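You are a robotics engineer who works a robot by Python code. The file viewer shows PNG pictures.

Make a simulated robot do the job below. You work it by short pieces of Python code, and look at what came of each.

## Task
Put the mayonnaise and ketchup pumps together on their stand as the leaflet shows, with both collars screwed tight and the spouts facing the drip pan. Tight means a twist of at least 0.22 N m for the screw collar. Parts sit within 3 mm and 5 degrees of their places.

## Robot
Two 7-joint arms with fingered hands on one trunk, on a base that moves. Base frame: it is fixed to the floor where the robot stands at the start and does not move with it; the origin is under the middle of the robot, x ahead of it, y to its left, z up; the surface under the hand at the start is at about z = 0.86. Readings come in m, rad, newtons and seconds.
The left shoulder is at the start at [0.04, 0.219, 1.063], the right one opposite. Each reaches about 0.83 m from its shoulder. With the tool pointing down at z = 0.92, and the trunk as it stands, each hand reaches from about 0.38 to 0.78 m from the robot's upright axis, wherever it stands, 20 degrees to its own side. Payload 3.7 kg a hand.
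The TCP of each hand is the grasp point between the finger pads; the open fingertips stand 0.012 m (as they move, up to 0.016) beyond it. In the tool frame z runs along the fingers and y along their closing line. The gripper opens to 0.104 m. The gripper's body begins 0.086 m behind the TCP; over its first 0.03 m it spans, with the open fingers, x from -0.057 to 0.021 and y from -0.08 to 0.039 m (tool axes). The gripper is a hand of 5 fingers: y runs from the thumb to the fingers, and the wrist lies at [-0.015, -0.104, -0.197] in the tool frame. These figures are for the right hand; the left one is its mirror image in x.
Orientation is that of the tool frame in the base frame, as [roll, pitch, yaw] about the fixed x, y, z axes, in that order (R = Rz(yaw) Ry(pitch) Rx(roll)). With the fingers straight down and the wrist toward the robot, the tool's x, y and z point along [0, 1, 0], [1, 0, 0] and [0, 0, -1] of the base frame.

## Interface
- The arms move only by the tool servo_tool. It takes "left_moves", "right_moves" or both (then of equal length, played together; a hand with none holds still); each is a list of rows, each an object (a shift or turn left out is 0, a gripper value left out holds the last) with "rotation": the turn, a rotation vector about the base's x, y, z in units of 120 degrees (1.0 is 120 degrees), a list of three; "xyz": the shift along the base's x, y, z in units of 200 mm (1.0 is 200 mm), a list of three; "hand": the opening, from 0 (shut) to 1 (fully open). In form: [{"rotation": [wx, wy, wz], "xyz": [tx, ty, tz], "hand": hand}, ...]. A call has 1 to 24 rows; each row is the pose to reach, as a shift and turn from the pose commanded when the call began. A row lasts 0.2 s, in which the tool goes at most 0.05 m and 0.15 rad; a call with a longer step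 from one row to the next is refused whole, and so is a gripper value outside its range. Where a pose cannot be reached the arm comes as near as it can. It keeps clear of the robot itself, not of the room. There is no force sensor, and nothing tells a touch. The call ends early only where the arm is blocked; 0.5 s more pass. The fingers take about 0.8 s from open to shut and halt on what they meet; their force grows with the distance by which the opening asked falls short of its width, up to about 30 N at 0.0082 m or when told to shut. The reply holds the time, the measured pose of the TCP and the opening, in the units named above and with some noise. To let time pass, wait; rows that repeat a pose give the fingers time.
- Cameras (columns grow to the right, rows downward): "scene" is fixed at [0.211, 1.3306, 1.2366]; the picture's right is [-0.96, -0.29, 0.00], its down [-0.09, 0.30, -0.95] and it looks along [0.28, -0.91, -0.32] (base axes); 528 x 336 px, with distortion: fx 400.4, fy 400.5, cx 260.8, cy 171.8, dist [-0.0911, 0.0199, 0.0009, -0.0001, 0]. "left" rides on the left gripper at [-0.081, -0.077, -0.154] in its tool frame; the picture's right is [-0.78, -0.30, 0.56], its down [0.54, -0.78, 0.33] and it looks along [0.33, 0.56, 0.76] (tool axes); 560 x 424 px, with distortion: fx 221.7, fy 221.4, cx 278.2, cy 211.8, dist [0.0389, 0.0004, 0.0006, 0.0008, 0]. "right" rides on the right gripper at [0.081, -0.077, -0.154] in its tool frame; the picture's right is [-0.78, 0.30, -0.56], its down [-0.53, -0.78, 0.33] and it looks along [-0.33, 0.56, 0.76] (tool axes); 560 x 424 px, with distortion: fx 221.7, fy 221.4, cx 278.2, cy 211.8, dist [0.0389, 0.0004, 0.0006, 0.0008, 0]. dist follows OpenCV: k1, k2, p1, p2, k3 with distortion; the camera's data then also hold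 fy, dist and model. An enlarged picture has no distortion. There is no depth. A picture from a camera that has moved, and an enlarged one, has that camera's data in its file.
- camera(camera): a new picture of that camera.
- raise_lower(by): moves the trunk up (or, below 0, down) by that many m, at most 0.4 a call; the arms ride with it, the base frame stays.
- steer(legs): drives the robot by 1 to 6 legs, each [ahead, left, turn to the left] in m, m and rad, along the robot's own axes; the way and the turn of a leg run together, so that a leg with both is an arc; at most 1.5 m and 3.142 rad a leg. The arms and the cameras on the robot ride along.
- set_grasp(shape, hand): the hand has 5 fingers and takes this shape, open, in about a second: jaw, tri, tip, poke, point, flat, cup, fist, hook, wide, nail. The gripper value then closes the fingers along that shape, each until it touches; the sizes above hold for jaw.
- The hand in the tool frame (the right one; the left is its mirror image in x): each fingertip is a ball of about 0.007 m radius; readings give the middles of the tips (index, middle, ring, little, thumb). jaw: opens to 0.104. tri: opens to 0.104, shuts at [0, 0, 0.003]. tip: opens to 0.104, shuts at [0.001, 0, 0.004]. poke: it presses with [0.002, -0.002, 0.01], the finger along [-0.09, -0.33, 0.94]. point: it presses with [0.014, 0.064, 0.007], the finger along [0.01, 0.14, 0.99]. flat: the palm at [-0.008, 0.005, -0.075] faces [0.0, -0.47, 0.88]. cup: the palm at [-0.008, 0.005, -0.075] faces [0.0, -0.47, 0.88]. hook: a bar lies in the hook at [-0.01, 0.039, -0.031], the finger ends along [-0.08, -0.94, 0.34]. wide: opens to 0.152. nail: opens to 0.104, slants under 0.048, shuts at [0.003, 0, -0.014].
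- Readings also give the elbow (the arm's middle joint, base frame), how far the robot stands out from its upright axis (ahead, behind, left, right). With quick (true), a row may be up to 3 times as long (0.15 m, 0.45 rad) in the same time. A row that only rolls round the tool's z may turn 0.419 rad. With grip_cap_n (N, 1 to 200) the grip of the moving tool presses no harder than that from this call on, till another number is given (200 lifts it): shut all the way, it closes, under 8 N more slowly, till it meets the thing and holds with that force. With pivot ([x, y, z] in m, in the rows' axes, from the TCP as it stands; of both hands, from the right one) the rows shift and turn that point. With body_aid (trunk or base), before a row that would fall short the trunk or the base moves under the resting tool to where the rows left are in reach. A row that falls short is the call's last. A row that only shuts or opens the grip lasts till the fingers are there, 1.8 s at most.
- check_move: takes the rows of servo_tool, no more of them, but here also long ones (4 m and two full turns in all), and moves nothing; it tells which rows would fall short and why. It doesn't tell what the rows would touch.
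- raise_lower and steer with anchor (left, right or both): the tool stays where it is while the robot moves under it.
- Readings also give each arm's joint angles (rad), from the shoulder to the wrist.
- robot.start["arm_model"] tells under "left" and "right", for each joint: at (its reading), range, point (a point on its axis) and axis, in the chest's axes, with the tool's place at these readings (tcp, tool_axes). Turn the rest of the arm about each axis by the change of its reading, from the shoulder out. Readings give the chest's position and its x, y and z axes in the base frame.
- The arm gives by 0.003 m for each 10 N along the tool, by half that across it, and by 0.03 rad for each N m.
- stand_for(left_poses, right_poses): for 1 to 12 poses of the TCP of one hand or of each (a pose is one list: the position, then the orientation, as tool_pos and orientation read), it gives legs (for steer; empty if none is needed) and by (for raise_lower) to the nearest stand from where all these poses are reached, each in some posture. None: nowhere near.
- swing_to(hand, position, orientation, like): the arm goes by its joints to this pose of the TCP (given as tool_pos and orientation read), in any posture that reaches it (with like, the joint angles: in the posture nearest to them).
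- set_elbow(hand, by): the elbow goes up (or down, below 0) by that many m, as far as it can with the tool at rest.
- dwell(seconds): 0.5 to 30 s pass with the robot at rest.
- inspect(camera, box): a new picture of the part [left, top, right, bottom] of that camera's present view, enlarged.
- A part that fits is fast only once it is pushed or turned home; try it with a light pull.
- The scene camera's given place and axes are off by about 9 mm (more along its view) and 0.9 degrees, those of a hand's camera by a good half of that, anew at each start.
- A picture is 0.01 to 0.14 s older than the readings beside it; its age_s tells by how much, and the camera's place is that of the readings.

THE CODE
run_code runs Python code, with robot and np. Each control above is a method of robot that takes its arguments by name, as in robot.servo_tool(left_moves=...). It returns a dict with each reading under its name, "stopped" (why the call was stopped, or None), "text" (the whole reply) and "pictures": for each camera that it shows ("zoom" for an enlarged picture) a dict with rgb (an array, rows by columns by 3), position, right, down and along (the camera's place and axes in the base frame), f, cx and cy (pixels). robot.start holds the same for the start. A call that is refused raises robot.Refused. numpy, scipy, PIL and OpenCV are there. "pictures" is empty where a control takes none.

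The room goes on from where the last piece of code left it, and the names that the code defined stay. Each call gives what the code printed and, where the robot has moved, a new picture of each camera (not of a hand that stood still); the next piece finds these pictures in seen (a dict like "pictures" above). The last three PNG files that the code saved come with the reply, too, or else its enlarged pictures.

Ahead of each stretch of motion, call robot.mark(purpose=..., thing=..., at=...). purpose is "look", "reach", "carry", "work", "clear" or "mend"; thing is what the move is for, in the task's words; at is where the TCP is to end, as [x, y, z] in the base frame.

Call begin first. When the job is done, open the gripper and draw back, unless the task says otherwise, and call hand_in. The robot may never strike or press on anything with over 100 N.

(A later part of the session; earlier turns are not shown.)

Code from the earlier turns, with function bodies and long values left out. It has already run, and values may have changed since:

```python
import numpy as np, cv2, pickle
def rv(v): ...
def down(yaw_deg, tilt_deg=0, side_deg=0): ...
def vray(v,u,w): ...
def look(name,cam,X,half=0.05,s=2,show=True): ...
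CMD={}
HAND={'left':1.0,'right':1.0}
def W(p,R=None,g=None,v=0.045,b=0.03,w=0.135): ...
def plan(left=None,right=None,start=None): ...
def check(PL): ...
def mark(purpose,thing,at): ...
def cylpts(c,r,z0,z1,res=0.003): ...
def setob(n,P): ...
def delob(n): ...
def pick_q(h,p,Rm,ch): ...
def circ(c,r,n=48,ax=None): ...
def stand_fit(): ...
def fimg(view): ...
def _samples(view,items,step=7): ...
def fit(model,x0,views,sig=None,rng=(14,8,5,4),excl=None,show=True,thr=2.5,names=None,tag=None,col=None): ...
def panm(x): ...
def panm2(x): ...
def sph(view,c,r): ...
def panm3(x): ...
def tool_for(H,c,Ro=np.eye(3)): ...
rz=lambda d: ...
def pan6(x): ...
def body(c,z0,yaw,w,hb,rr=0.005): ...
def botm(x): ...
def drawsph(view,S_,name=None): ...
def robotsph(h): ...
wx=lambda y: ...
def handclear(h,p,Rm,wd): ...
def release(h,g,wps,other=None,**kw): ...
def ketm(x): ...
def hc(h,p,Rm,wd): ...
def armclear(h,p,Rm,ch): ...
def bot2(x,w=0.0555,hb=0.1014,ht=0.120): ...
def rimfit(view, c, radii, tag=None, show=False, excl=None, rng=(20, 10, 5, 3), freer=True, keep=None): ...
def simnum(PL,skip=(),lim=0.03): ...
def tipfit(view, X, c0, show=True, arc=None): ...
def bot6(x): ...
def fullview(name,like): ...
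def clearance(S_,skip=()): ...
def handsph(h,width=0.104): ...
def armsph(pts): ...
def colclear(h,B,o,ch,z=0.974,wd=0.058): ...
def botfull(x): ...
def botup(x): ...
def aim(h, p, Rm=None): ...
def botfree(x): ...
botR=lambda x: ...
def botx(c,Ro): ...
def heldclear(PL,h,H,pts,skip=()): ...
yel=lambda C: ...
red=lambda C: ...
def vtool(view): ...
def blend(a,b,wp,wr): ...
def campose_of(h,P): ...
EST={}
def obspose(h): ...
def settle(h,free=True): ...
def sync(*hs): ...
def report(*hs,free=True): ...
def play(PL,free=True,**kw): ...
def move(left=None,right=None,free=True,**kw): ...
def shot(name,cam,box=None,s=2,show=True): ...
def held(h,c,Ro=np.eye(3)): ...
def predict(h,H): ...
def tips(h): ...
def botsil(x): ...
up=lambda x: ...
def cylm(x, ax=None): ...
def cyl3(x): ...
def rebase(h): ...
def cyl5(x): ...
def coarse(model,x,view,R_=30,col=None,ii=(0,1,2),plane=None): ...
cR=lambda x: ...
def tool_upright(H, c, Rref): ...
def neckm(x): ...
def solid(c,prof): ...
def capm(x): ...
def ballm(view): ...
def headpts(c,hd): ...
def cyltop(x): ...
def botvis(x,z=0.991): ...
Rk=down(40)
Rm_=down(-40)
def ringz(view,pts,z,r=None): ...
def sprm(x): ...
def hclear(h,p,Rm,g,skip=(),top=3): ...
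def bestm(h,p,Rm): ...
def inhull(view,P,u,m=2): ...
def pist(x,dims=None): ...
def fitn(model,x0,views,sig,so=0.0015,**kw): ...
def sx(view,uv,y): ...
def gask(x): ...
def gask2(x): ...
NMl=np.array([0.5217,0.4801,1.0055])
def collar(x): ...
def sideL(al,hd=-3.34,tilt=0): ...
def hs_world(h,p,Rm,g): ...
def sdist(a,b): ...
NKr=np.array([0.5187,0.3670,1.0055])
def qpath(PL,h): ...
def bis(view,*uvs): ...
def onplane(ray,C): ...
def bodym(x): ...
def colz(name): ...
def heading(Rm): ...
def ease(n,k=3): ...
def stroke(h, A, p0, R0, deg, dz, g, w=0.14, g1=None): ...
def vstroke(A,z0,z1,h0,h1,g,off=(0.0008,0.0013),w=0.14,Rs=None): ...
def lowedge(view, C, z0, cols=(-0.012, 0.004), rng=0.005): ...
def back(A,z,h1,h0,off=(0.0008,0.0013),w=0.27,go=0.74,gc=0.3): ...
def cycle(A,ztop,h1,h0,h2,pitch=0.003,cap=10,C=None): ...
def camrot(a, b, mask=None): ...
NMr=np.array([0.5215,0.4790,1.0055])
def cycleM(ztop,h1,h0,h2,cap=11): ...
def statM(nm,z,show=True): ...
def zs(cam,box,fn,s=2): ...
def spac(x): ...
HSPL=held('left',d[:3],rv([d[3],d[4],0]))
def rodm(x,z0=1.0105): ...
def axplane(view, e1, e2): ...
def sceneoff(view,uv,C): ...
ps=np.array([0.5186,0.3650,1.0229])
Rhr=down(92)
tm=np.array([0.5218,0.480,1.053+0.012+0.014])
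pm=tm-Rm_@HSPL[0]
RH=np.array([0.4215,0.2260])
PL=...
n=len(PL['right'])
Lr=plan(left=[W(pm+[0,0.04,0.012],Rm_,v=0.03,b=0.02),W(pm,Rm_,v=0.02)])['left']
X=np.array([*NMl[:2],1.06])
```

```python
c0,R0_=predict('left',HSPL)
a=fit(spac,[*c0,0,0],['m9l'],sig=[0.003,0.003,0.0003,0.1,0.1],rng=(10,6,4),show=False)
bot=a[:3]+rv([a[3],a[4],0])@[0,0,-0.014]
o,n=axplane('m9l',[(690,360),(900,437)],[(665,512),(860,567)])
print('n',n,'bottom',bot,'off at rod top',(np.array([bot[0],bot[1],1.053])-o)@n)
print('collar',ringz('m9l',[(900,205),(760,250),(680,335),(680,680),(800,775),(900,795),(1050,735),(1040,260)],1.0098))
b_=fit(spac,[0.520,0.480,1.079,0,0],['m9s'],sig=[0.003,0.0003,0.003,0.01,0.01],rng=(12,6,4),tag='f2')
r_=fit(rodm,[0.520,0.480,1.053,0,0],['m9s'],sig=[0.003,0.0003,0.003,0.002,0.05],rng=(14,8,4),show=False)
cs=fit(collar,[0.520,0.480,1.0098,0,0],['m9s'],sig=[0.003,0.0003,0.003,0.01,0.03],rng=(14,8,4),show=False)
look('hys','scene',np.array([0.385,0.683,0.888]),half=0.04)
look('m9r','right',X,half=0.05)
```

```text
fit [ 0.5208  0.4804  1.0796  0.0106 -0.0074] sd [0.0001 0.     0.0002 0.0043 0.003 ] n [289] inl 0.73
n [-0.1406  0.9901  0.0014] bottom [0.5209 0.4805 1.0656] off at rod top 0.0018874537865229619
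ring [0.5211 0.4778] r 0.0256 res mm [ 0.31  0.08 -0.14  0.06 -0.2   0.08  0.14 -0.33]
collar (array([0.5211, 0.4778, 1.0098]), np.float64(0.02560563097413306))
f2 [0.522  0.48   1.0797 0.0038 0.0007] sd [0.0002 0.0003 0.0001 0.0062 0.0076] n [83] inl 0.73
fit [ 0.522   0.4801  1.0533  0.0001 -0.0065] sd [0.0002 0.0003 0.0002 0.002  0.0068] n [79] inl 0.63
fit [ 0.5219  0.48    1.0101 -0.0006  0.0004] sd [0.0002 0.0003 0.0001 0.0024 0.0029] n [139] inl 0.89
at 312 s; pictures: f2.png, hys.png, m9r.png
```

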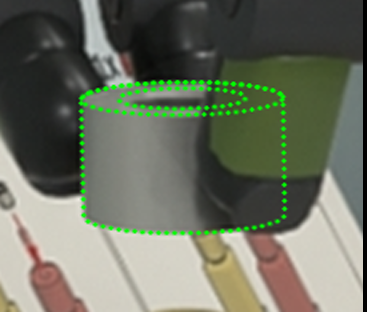

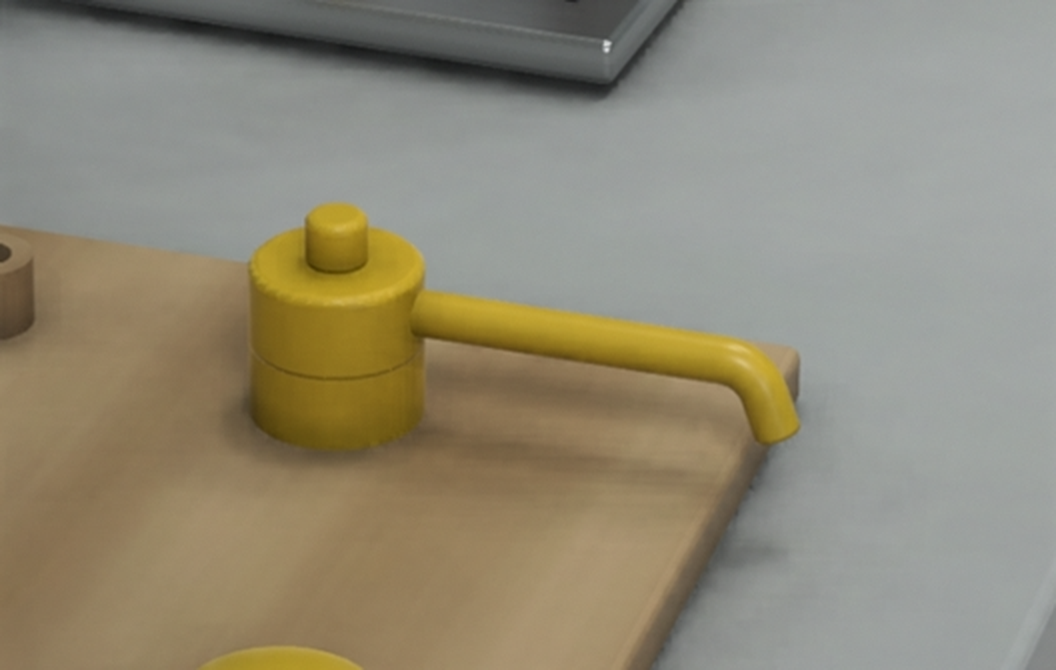

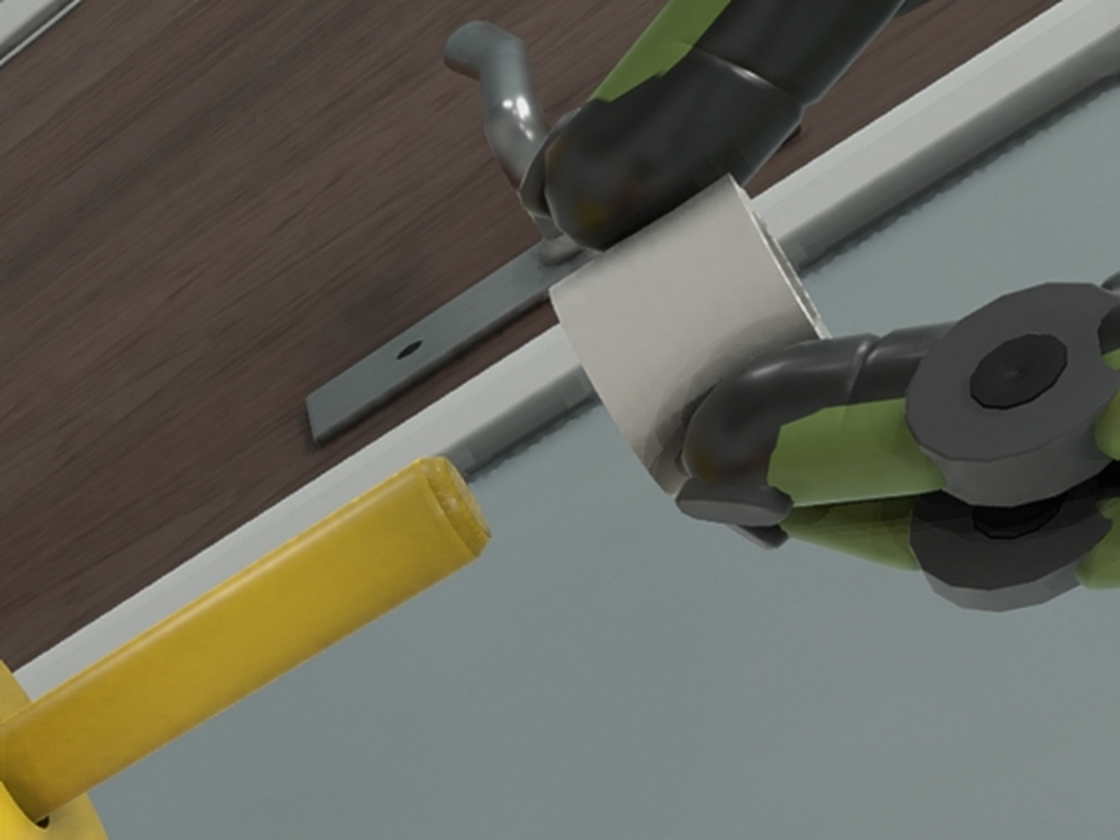

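```python
HSPL=held('left',a[:3],rv([a[3],a[4],0]))
HD={'r':0.014,'h':0.026,'rp':0.005,'hp':0.008,'zs':0.012,'rs':0.0038,'z0':0.0205,'L':0.063,'sl':-0.03}
def headR(x): return rv([x[3],x[4],0])@rv([0,0,x[5]])
def headm(x,D=None):
    D=D or HD
    Ro=headR(x); c=np.array(x[:3])
    f=lambda r,z:(circ([0,0,z],r)@Ro.T)+c
    th=np.linspace(0,2*np.pi,32,endpoint=False)
    def tube(s): return np.stack([np.full(32,s),D['rs']*np.cos(th),D['z0']+D['sl']*(s-0.014)+D['rs']*np.sin(th)],1)@Ro.T+c
    return [('hull',np.vstack([f(D['r'],0),f(D['r'],D['h']-0.001),f(D['r']-0.001,D['h'])])),
            ('hull',np.vstack([f(D['rp'],D['h']),f(D['rp'],D['h']+D['hp']-0.001),f(D['rp']-0.001,D['h']+D['hp'])])),
            ('hull',np.vstack([tube(0.015),tube(D['L'])]))]
def headfit(x):
    D=dict(HD); D.update(r=x[6],h=x[7],rp=x[8],hp=x[9],rs=x[10],z0=x[11],sl=x[12]); return headm(x,D)
x0=[0.4167,0.682,0.870,0,0,np.radians(177),0.014,0.026,0.005,0.008,0.0038,0.0205,-0.03]
y_=fit(headfit,x0,['hys'],sig=[0.003,0.0005,0.002,0.001,0.001,0.01,0.001,0.002,0.001,0.002,0.001,0.002,0.05],rng=(16,10,6,4),tag='f1')
x0=[0.4215,0.2265,0.870,0,0,np.radians(188),*y_[6:]]
r_=fit(headfit,x0,['hr1'],sig=[0.003,0.003,0.0001,0.001,0.001,0.1,0.001,0.001,0.001,0.001,0.001,0.0003,0.005],rng=(20,12,6,4),tag='f2')
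print(np.degrees(y_[5]),np.degrees(r_[5]))
```

```text
f1 [ 0.4169  0.682   0.8699  0.     -0.0001  3.0909  0.0137  0.026   0.0049  0.0079  0.0036  0.0192  0.0116] sd [0.0002 0.0005 0.0003 0.001  0.001  0.0098 0.0001 0.0001 0.0001 0.0002 0.     0.0002 0.006 ] n [216] inl 0.95
f2 [ 0.4204  0.2262  0.87   -0.0002 -0.0001  3.296   0.0138  0.0261  0.0048  0.0079  0.0036  0.0194  0.0104] sd [0.0001 0.0001 0.0001 0.001  0.001  0.0023 0.0001 0.0003 0.0001 0.0003 0.     0.0002 0.0049] n [242] inl 0.90
177.0968989743971 188.84776364718408
at 312 s; pictures: f1.png, f2.png
```

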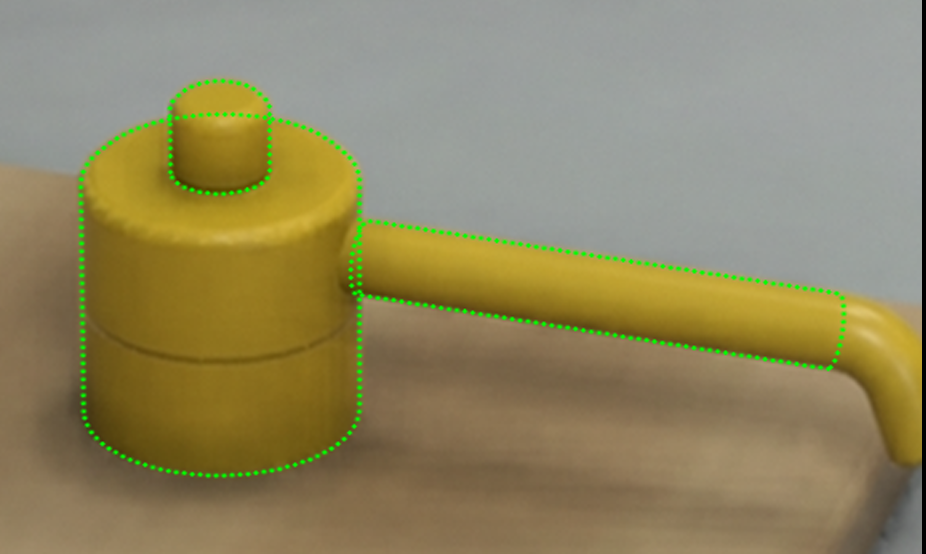

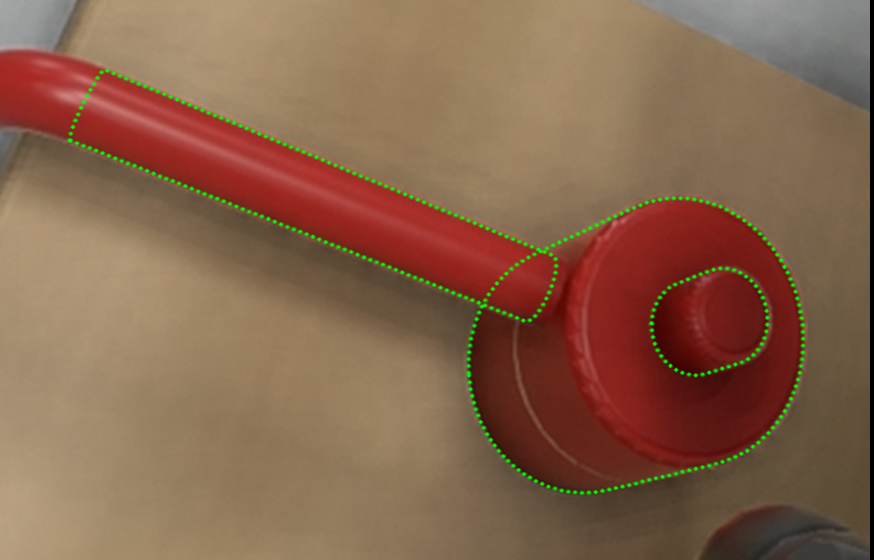

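```python
HD.update(r=0.0138,h=0.026,rp=0.00485,hp=0.0079,rs=0.0036,z0=0.0194,sl=0.0)
RHx=fit(headm,[0.4204,0.2262,0.870,0,0,3.296],['hr1'],sig=[0.003,0.003,0.0001,0.001,0.001,0.1],rng=(8,6,4),show=False)
wantl=EST['left'][0][:2]+np.array([0.0006,-0.0019])
gh=np.array([*RHx[:2],0.8875])-Rhr@np.array([0.001,0.0005,0])
print(gh,wantl,hclear('right',gh,Rhr,0.46))
mark('carry','spacer ring',[*wantl,1.024])
PL=plan(right=[W(gh+[0,0,0.025],Rhr,0.46,v=0.02,b=0.01),W(gh,Rhr,0.46,v=0.014)],left=[W([wantl[0],wantl[1]-0.0003,1.0678],Rm_,v=0.005)])
play(PL)
look('m9s2','scene',X,half=0.03); look('m9l2','left',X,half=0.04); look('hr2','right',np.array([0.40,0.222,0.89]),half=0.06)
```

```text
fit [ 0.4204  0.2262  0.87   -0.0002 -0.      3.2936] sd [0.0001 0.0001 0.0001 0.001  0.001  0.0012] n [244] inl 0.89
[0.4214 0.2257 0.8875] [0.5212 0.4778] [('rhead', 0.0088), ('rbh', 0.0393), ('rcap', 0.052)]
left p [0.5216 0.4772 1.0675] err mm [ 0.9 -0.8 -0.8] mrad [-0.9  4.   0.7] w 0.0163 q [ 1.58  0.57 -1.41  1.66  1.34 -1.14  0.42]
right p [0.4215 0.2259 0.8873] err mm [ 0.2  0.5 -0.4] mrad [0.1 0.2 3.1] w 0.0481 q [ 1.26  0.99 -1.55  1.66  1.98 -1.   -1.15]
at 314 s; pictures: scene, right, left, m9s2.png, m9l2.png, hr2.png
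```

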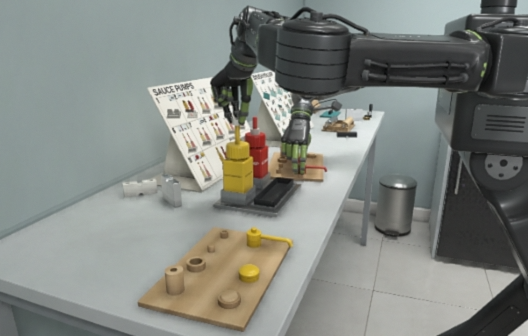

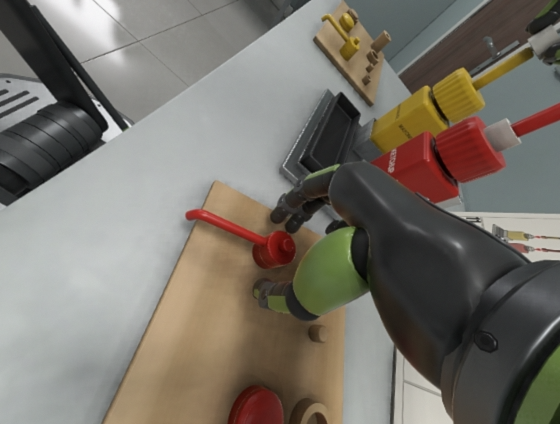

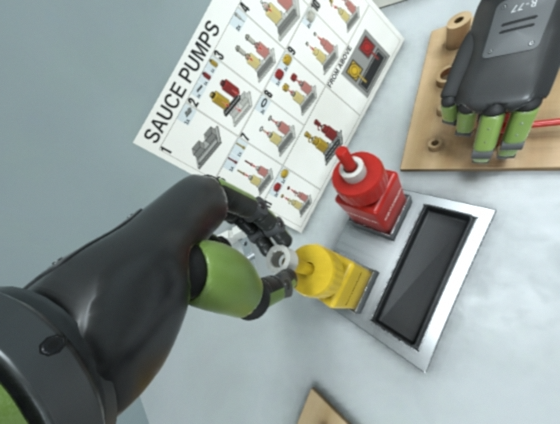

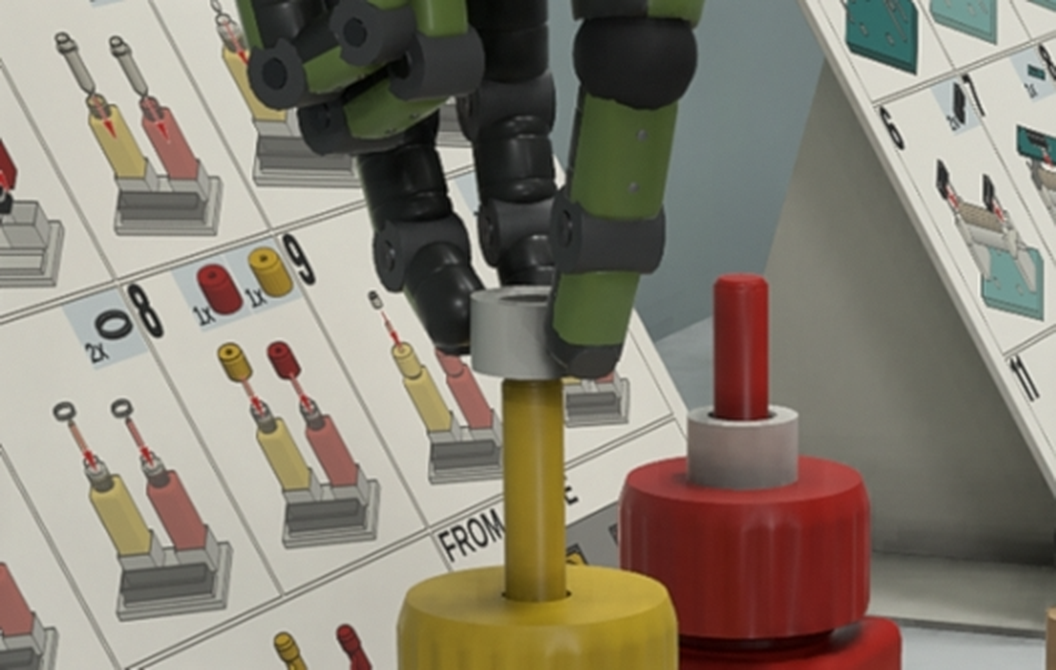

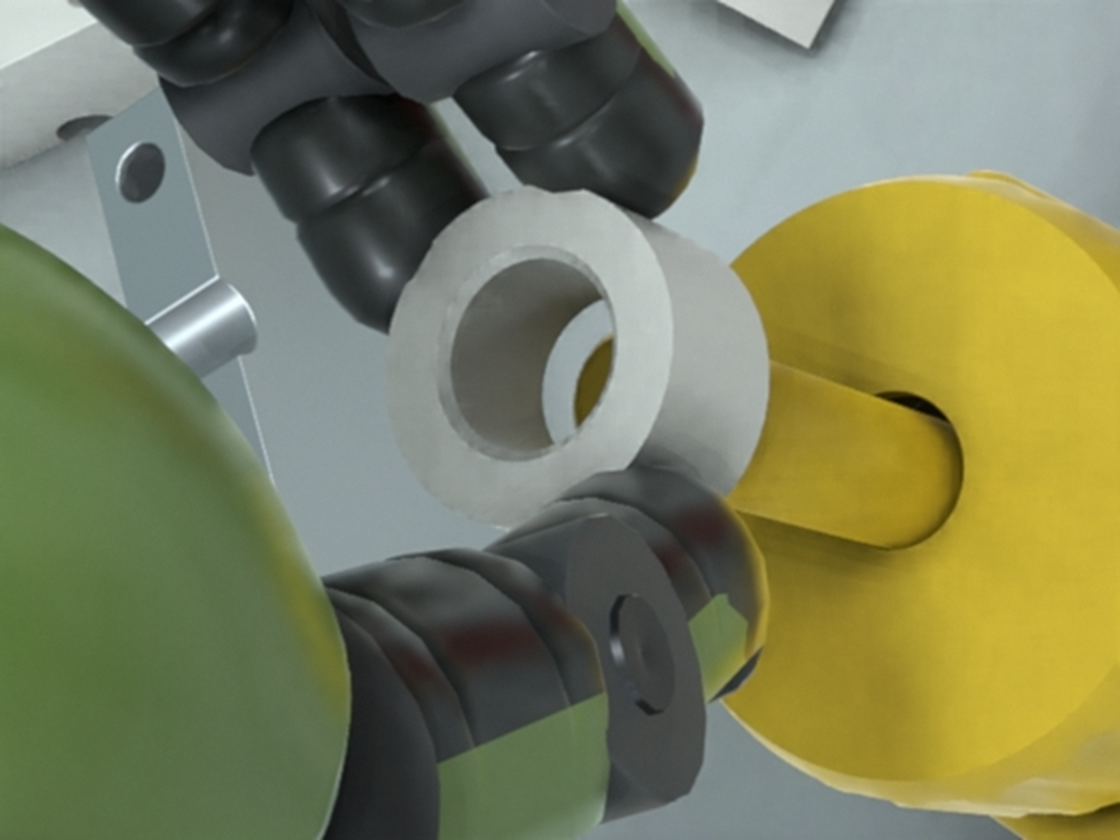

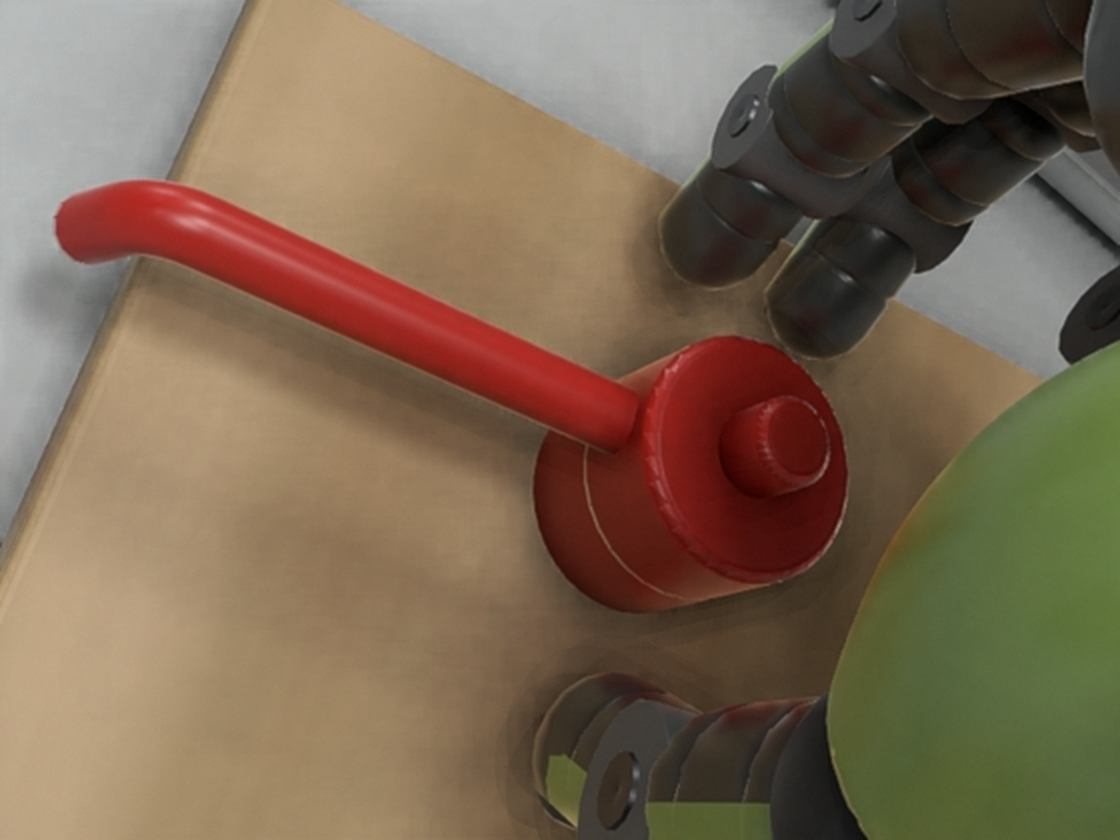

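```python
mark('reach','ketchup spout head',gh.tolist())
play({'right':[(gh,Rhr,0.05)]},free=False,grip_cap_n=18)
xy=np.array([0.5208,0.4776])
mark('carry','spacer ring',[*xy,1.0237])
move(left=[W([*xy,1.060],Rm_,v=0.005,b=0.001),W([*xy,1.031],Rm_,v=0.012,b=0.002),W([*xy,1.0240],Rm_,v=0.005)],free=False)
look('m9s3','scene',X-[0,0,0.035],half=0.04); look('m9l3','left',X-[0,0,0.035],half=0.04); look('hr3','right',np.array([0.40,0.222,0.89]),half=0.06)
print(predict('left',HSPL)[0]); tips('right')
```

```text
right p [0.4212 0.2256 0.8875] err mm [-0.2 -0.1 -0. ] mrad [-0.2 -0.9  2. ] w 0.019 q [ 1.26  0.99 -1.55  1.66  1.98 -1.   -1.15]
left p [0.5201 0.4773 1.0218] err mm [-0.7 -0.3 -2.2] mrad [0.5 1.2 1.1] w 0.0163 q [ 1.49  0.58 -1.44  1.67  1.26 -1.08  0.44]
[0.5202 0.4779 1.0227]
right tips tool [[0.0091, 0.0161, 0.0042], [-0.0092, 0.0152, 0.0033], [-0.0002, -0.0193, 0.0032]]
at 317 s; pictures: scene, right, left, m9s3.png, m9l3.png, hr3.png
```

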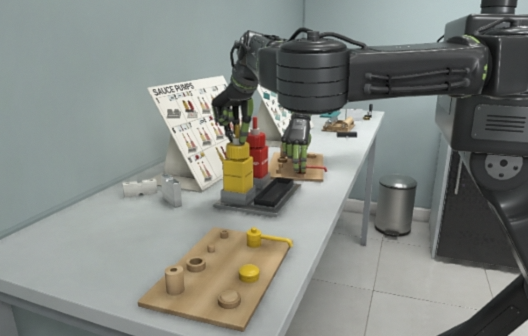

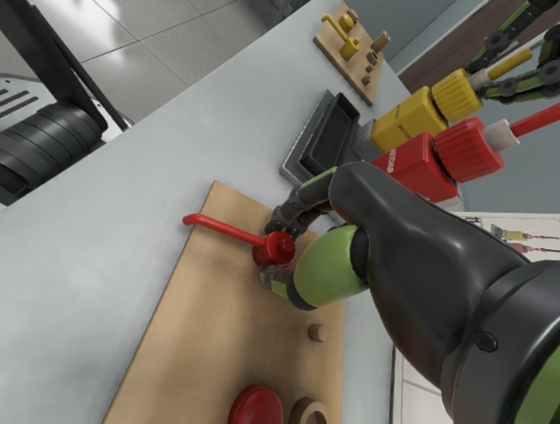

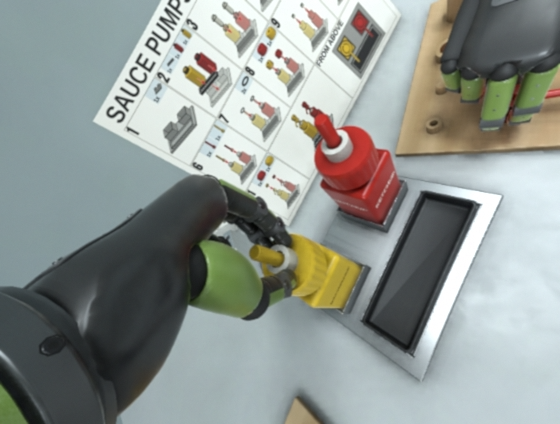

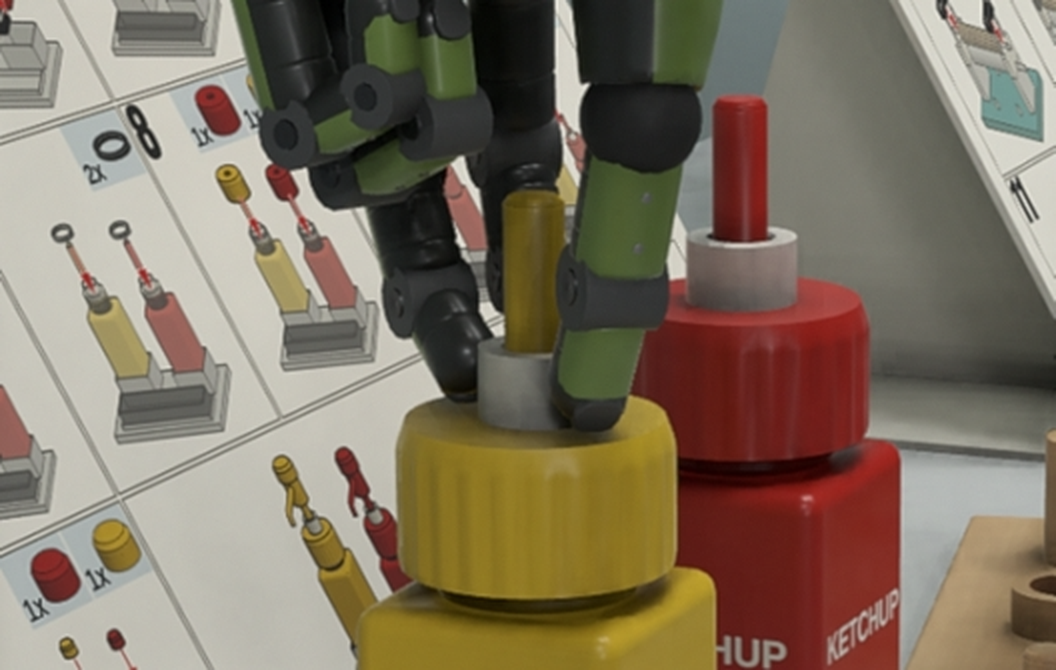

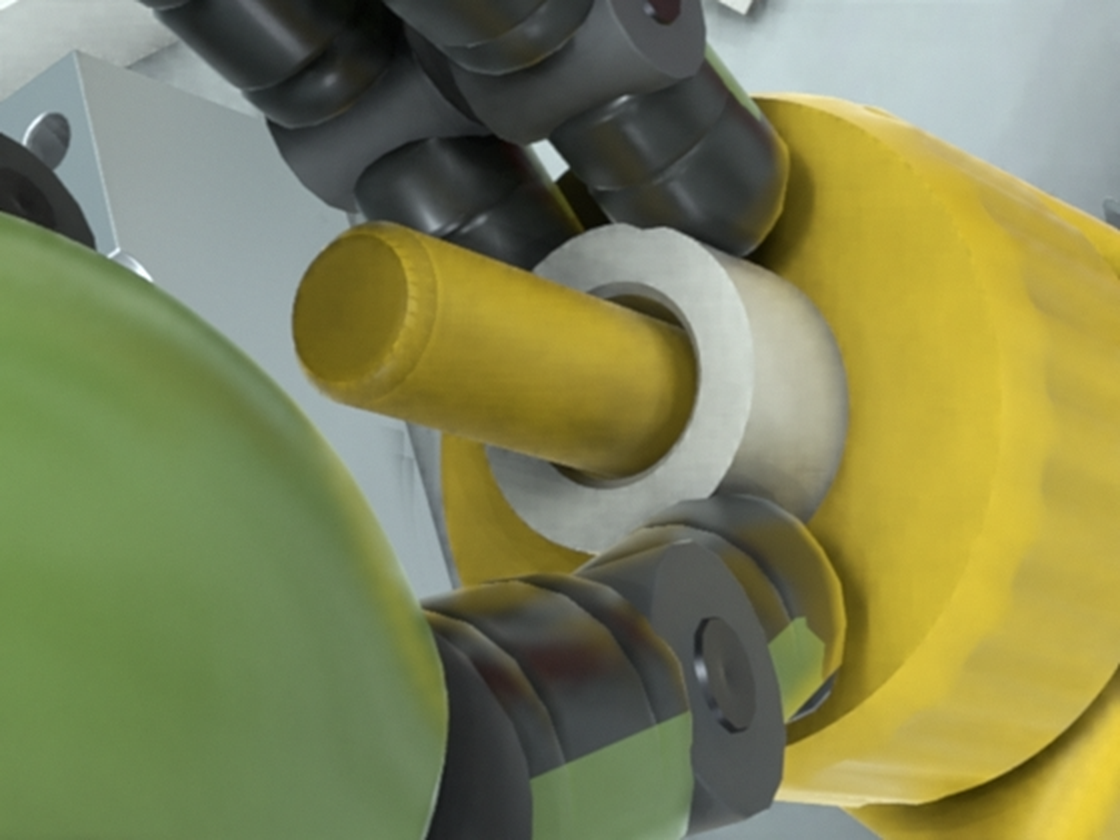

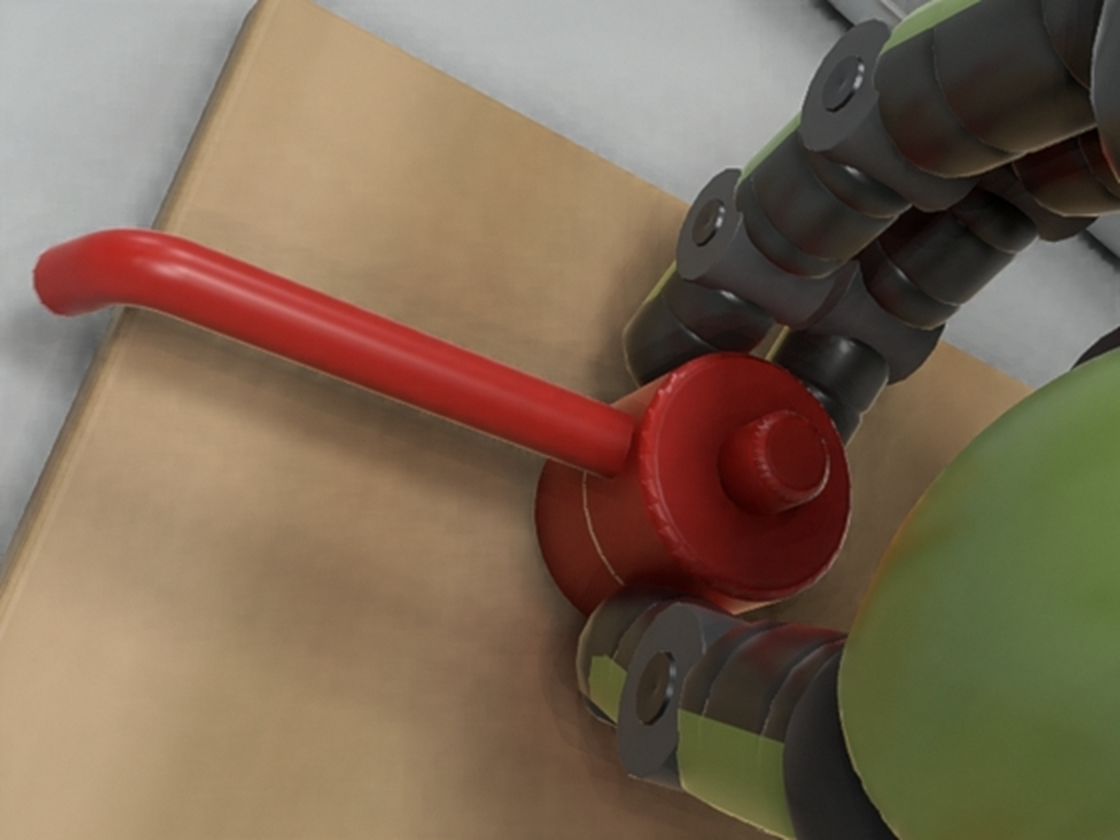

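```python
a=fit(spac,[0.5202,0.4779,1.0238,0,0],['m9l3'],sig=[0.003,0.003,0.0002,0.02,0.02],rng=(14,8,4),show=False)
print('collar',ringz('m9l3',[(790,97),(900,160),(980,300),(998,440),(960,600),(870,705),(442,470)],1.0098))
hx=fit(headm,[0.4204,0.2252,0.870,0,0,np.radians(191)],['hr3'],sig=[0.003,0.003,0.0002,0.02,0.02,0.1],rng=(20,10,6,4),tag='f1')
HH=held('right',hx[:3],headR(hx)); print(HH,np.degrees(hx[5]))
SPOUT=np.radians(176.66)
setob('msp',cylpts(NMr,0.012,1.01,1.024)); delob('rhead')
KROD=np.array([0.5183,0.3651])
ph,Rh=tool_for(HH,np.array([*KROD,1.064]),rv([0,0,SPOUT])); print(ph,heading(Rh),np.round(Rh,3))
pl=CMD['left'][0].copy()
YH=np.array([0.4165,0.682]); Rhl=down(-82)
PLl=plan(left=[W(pl,Rm_,0.42),W(pl+[0,0,0.06],Rm_,0.42,v=0.025,b=0.012),W([0.47,0.58,1.075],down(-58),0.45,b=0.04),W([*YH,0.99],Rhl,0.48,b=0.03),W([*YH,0.935],Rhl,0.48,v=0.03)])['left']
PLr=plan(right=[W(gh+[0,0,0.04],Rhr,v=0.016,b=0.02),W([0.46,0.26,1.07],down(85),v=0.035,b=0.06),W(ph+[-0.008,-0.025,0.012],Rh,v=0.035,b=0.02),W(ph,Rh,v=0.018)])['right']
print(len(PLl),len(PLr),[round(g,2) for _,_,g in PLl[:4]])
```

```text
fit [ 0.5196  0.4776  1.0238  0.0104 -0.0017] sd [0.0001 0.     0.0001 0.0032 0.0032] n [276] inl 0.87
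ring [0.5203 0.4783] r 0.0255 res mm [ 0.55 -0.09 -0.58 -0.24  0.47  0.12 -0.23]
collar (array([0.5203, 0.4783, 1.0098]), np.float64(0.02546309023837629))
f1 [ 0.4206  0.2264  0.8703 -0.0156 -0.0223  3.3446] sd [0.0001 0.0001 0.0002 0.0061 0.0048 0.0023] n [292] inl 0.71
(array([0.0005, 0.0008, 0.0172]), array([[ 0.9861, -0.1651,  0.0208],
       [-0.1655, -0.9861,  0.0162],
       [ 0.0178, -0.0194, -0.9997]])) 191.63248963640424
[0.5189 0.3638 1.0812] 77.13338177843113 [[-0.975  0.223 -0.017]
 [ 0.222  0.975  0.02 ]
 [ 0.021  0.016 -1.   ]]
13 12 [np.float64(0.19), np.float64(0.42), np.float64(0.42), np.float64(0.42)]
at 317 s; pictures: f1.png
```

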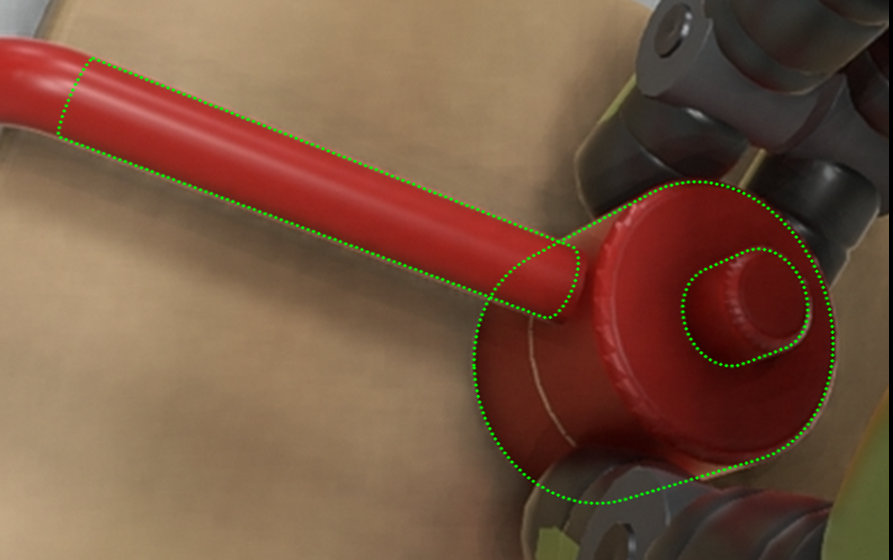

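```python
Rh=down(77.1); ph=np.array([*KROD,1.064])-Rh@HH[0]
mark('clear','spacer ring',(pl+[0,0,0.06]).tolist())
play({'left':[(pl,Rm_,0.42)]},free=False)
PLl=plan(left=[W(pl+[0,0,0.06],Rm_,0.42,v=0.025,b=0.012),W([0.47,0.58,1.075],down(-58),0.45,b=0.04),W([*YH,0.99],Rhl,0.48,b=0.03),W([*YH,0.935],Rhl,0.48,v=0.03)])['left']
PLr=plan(right=[W(gh+[0,0,0.04],Rhr,v=0.016,b=0.02),W([0.46,0.26,1.07],down(85),v=0.03,b=0.06),W(ph+[-0.008,-0.025,0.012],Rh,v=0.03,b=0.02),W(ph,Rh,v=0.018)])['right']
n=max(len(PLl),len(PLr)); PL={'left':PLl+[PLl[-1]]*(n-len(PLl)),'right':PLr+[PLr[-1]]*(n-len(PLr))}
print(n); check(PL); simnum(PL)
print([np.round(p,3).tolist() for p,_,_ in PL['right']])
```

```text
left p [0.52   0.4772 1.0216] err mm [-0.8 -0.4 -2.4] mrad [-0.3  1.9  1.1] w 0.0424 q [ 1.49  0.58 -1.44  1.67  1.26 -1.07  0.44]
13
13 rows: every row is in reach
left err 0.0000 [ 1.17  1.14 -1.31  1.72  1.94 -1.11 -1.03] [0.159 0.925 1.159] {('hand', 'yhead'): (0.028, 12), ('hand', 'mcyl'): (0.019, 0), ('hand', 'mrod'): (0.012, 3), ('hand', 'mgas'): (0.023, 0), ('hand', 'mcol'): (0.011, 0), ('hand', 'msp'): (0.01, 0)}
right err 0.0000 [ 1.66  0.56 -1.49  1.4   1.94 -1.15 -0.54] [0.304 0.055 1.236] {('hand', 'krod'): (0.015, 12)}
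[[0.421, 0.226, 0.9], [0.422, 0.226, 0.916], [0.423, 0.227, 0.932], [0.43, 0.233, 0.958], [0.437, 0.24, 0.986], [0.445, 0.247, 1.014], [0.453, 0.254, 1.042], [0.465, 0.269, 1.064], [0.48, 0.291, 1.079], [0.495, 0.315, 1.086], [0.509, 0.338, 1.091], [0.515, 0.354, 1.086], [0.519, 0.364, 1.081]]
at 318 s; pictures: scene, left
```

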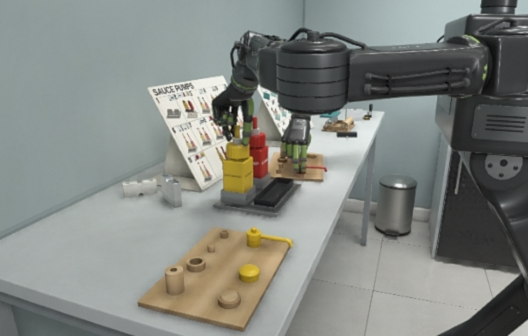

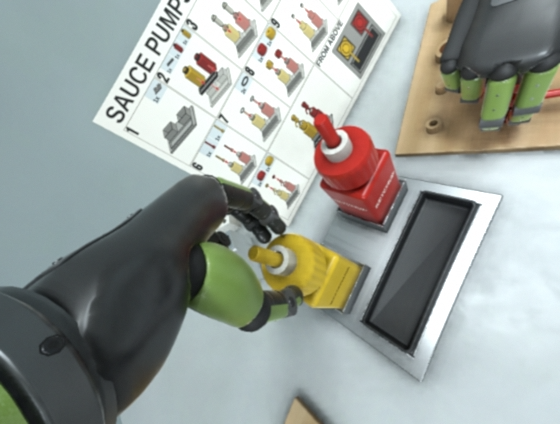

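```python
mark('carry','ketchup spout head',ph.tolist())
play(PL)
X=np.array([*KROD,1.062])
look('k10r','right',X+[-0.02,0,0],half=0.06); look('k10l','left',X,half=0.05); look('hl1','left',np.array([0.39,0.684,0.89]),half=0.075)
c0,R0_=predict('right',HH); print(c0)
```

```text
left p [0.4164 0.6824 0.9349] err mm [-0.2  1.1 -0.4] mrad [ 4.3 -0.8  0.6] w 0.0478 q [ 1.15  1.13 -1.28  1.72  1.92 -1.11 -1.01]
right p [0.5191 0.3639 1.0823] err mm [ 1.3 -0.6  2.6] mrad [ 3.3  1.2 -2.3] w 0.0186 q [ 1.66  0.57 -1.48  1.4   1.94 -1.15 -0.56]
[0.5188 0.3649 1.0651]
at 322 s; pictures: scene, right, left, k10r.png, k10l.png, hl1.png
```

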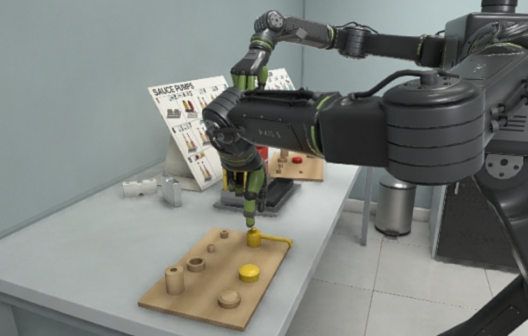

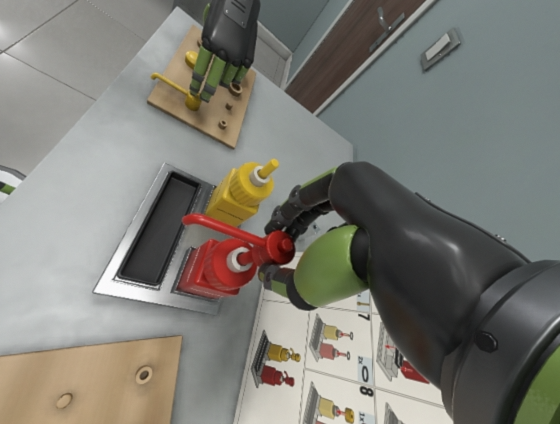

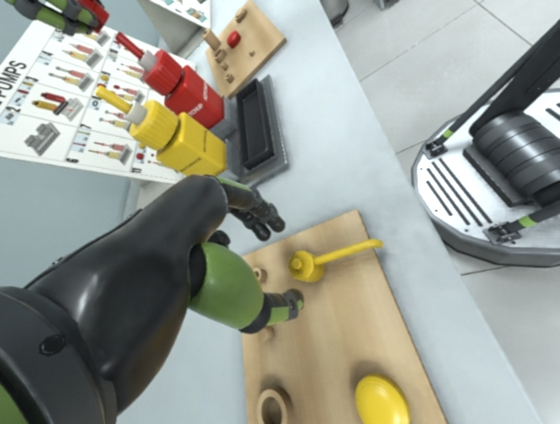

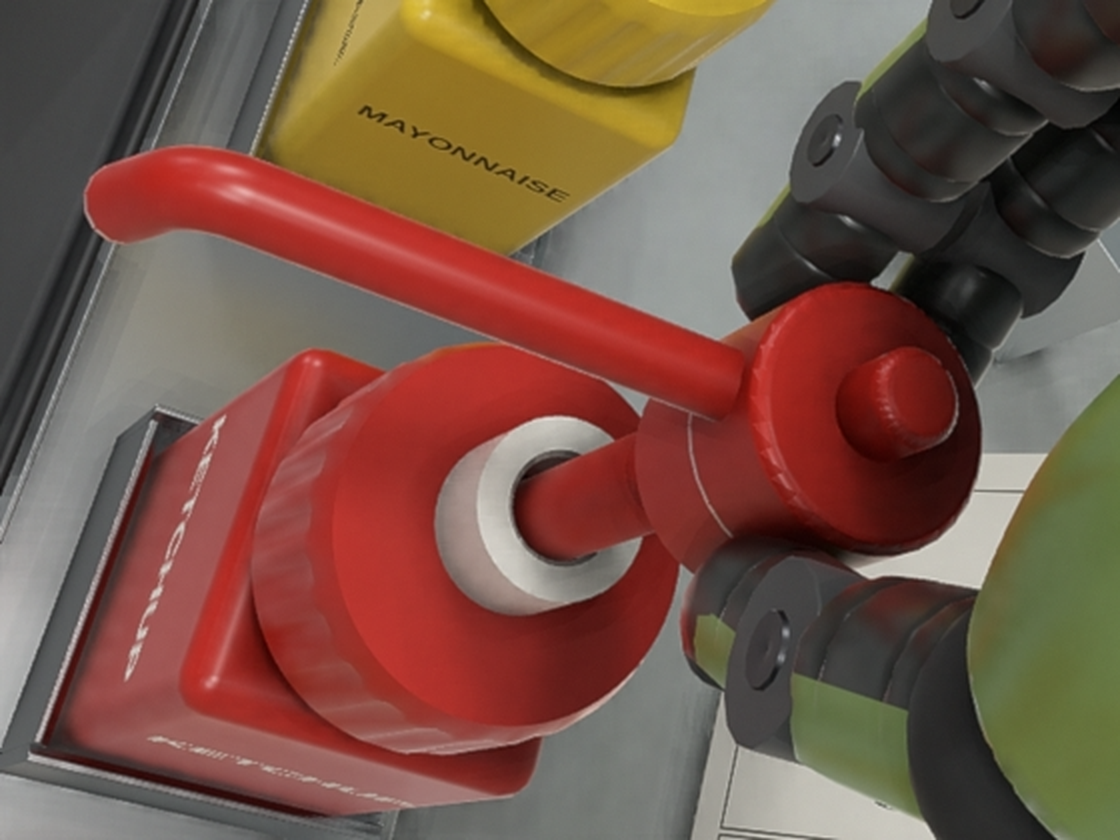

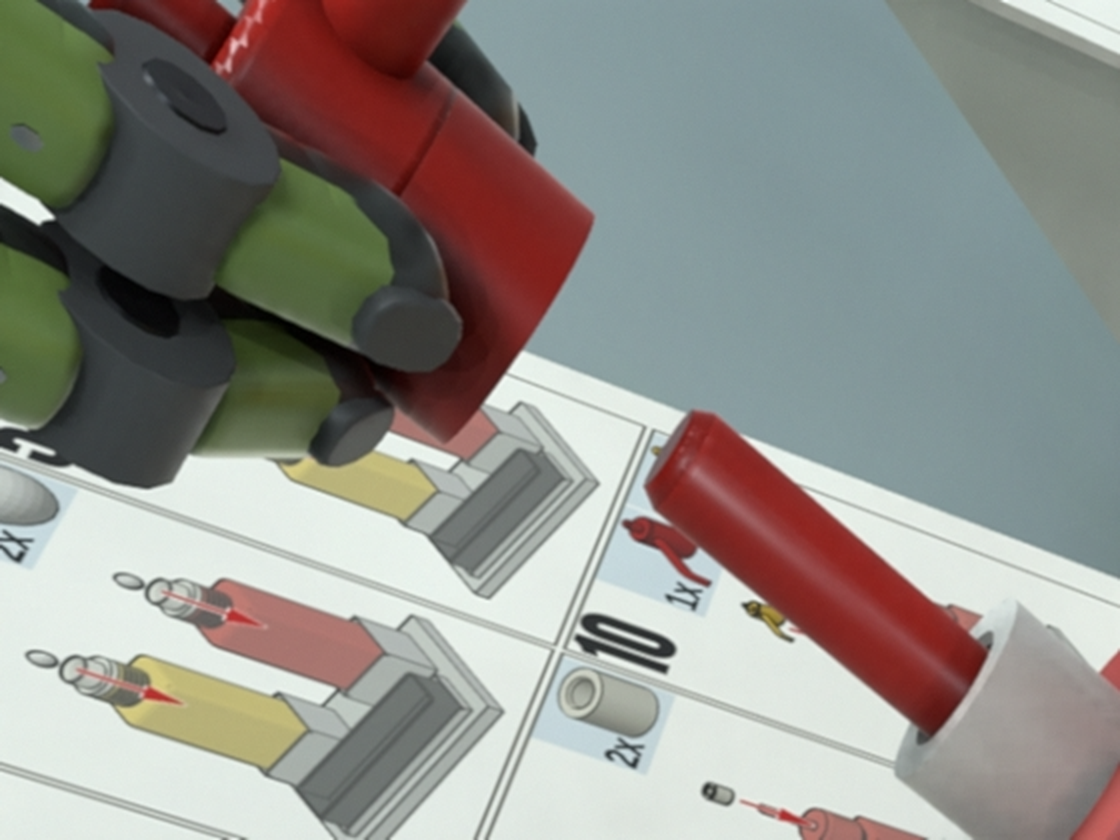

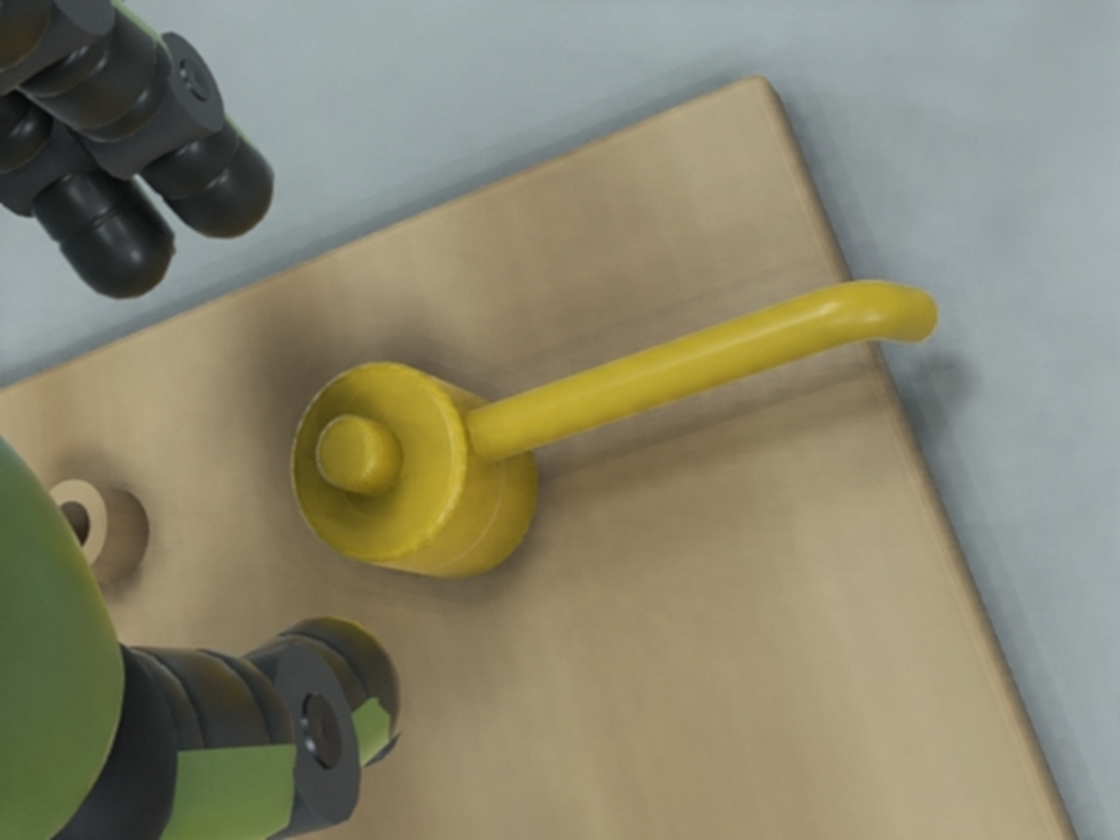

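```python
from scipy.spatial.transform import Rotation as _Rot
def rpy0(R_):
    z=R_[:,2]; rx,ry=-z[1],z[0]; Rz=rv([rx,ry,0]).T@R_; return rx,ry,np.arctan2(Rz[1,0],Rz[0,0])
c0,R0_=predict('right',HH); x0=[*c0,*rpy0(R0_)]; print(np.round(x0,4))
hx=fit(headm,x0,['k10r'],sig=[0.003,0.003,0.0003,0.03,0.03,0.1],rng=(12,8,5,4),tag='f1')
print('spout',np.degrees(hx[5])%360)
o,n=axplane('k10r',[(540,470),(634,433)],[(575,558),(650,532)])
print('n',n,'off (right cam)',(np.array([hx[0],hx[1],1.052])-o)@n)
def sideplane(view,uv1,uv2):
    o=np.array(vray(view,*uv1)[0]); d=np.array(vray(view,*uv1)[1])+np.array(vray(view,*uv2)[1]); d/=np.linalg.norm(d)
    return o,d
def at_depth(o,d,C):
    t=((np.array(C)-o)[:2]@d[:2])/(d[:2]@d[:2]); return o+t*d
C_=np.array([*KROD,1.05])
o1,d1=sideplane('k10l',(594,217),(446,442)); hb=at_depth(o1,d1,C_)
o2,d2=sideplane('k10l',(716,416),(647,500)); rt=at_depth(o2,d2,C_)
o3,d3=sideplane('k10l',(988,648),(930,735)); rb=at_depth(o3,d3,C_)
print('head bottom',hb,'rod top',rt,'rod low',rb,'diff',hb-rt,'dir',d1)
e1=at_depth(*vray('k10l',594,217),C_); e2=at_depth(*vray('k10l',432,63),C_); e3=at_depth(*vray('k10l',446,442),C_); print(e1,e2,e3,(e2-e1)/np.linalg.norm(e2-e1),(e3-e1)/np.linalg.norm(e3-e1))
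YHx=fit(headm,[0.4167,0.682,0.870,0,0,np.radians(177)],['hl1'],sig=[0.003,0.003,0.0001,0.001,0.001,0.1],rng=(20,12,6,4),tag='f2'); print(np.degrees(YHx[5]))
```

```text
[ 0.5188  0.3649  1.0651 -0.0179 -0.0157  3.0808]
f1 [ 0.5184  0.3645  1.0658 -0.0239 -0.0178  3.0802] sd [0.0001 0.0001 0.0002 0.0048 0.0039 0.002 ] n [316] inl 0.73
spout 176.48081161785746
n [ 0.5305 -0.8477 -0.0047] off (right cam) 0.0024240457595595915
head bottom [0.5179 0.3649 1.0675] rod top [0.5173 0.3646 1.0526] rod low [0.5172 0.3645 1.0235] diff [0.0006 0.0003 0.0149] dir [ 0.456  -0.8883 -0.0537]
[0.5056 0.3591 1.0672] [0.5049 0.3588 1.0818] [0.5297 0.3714 1.0677] [-0.0477 -0.0206  0.9986] [0.89   0.4556 0.0189]
f2 [0.4165 0.6818 0.87   0.0001 0.     3.1157] sd [0.0001 0.0001 0.0001 0.001  0.001  0.0014] n [236] inl 0.82
178.51827092420726
at 322 s; pictures: f1.png, f2.png
```

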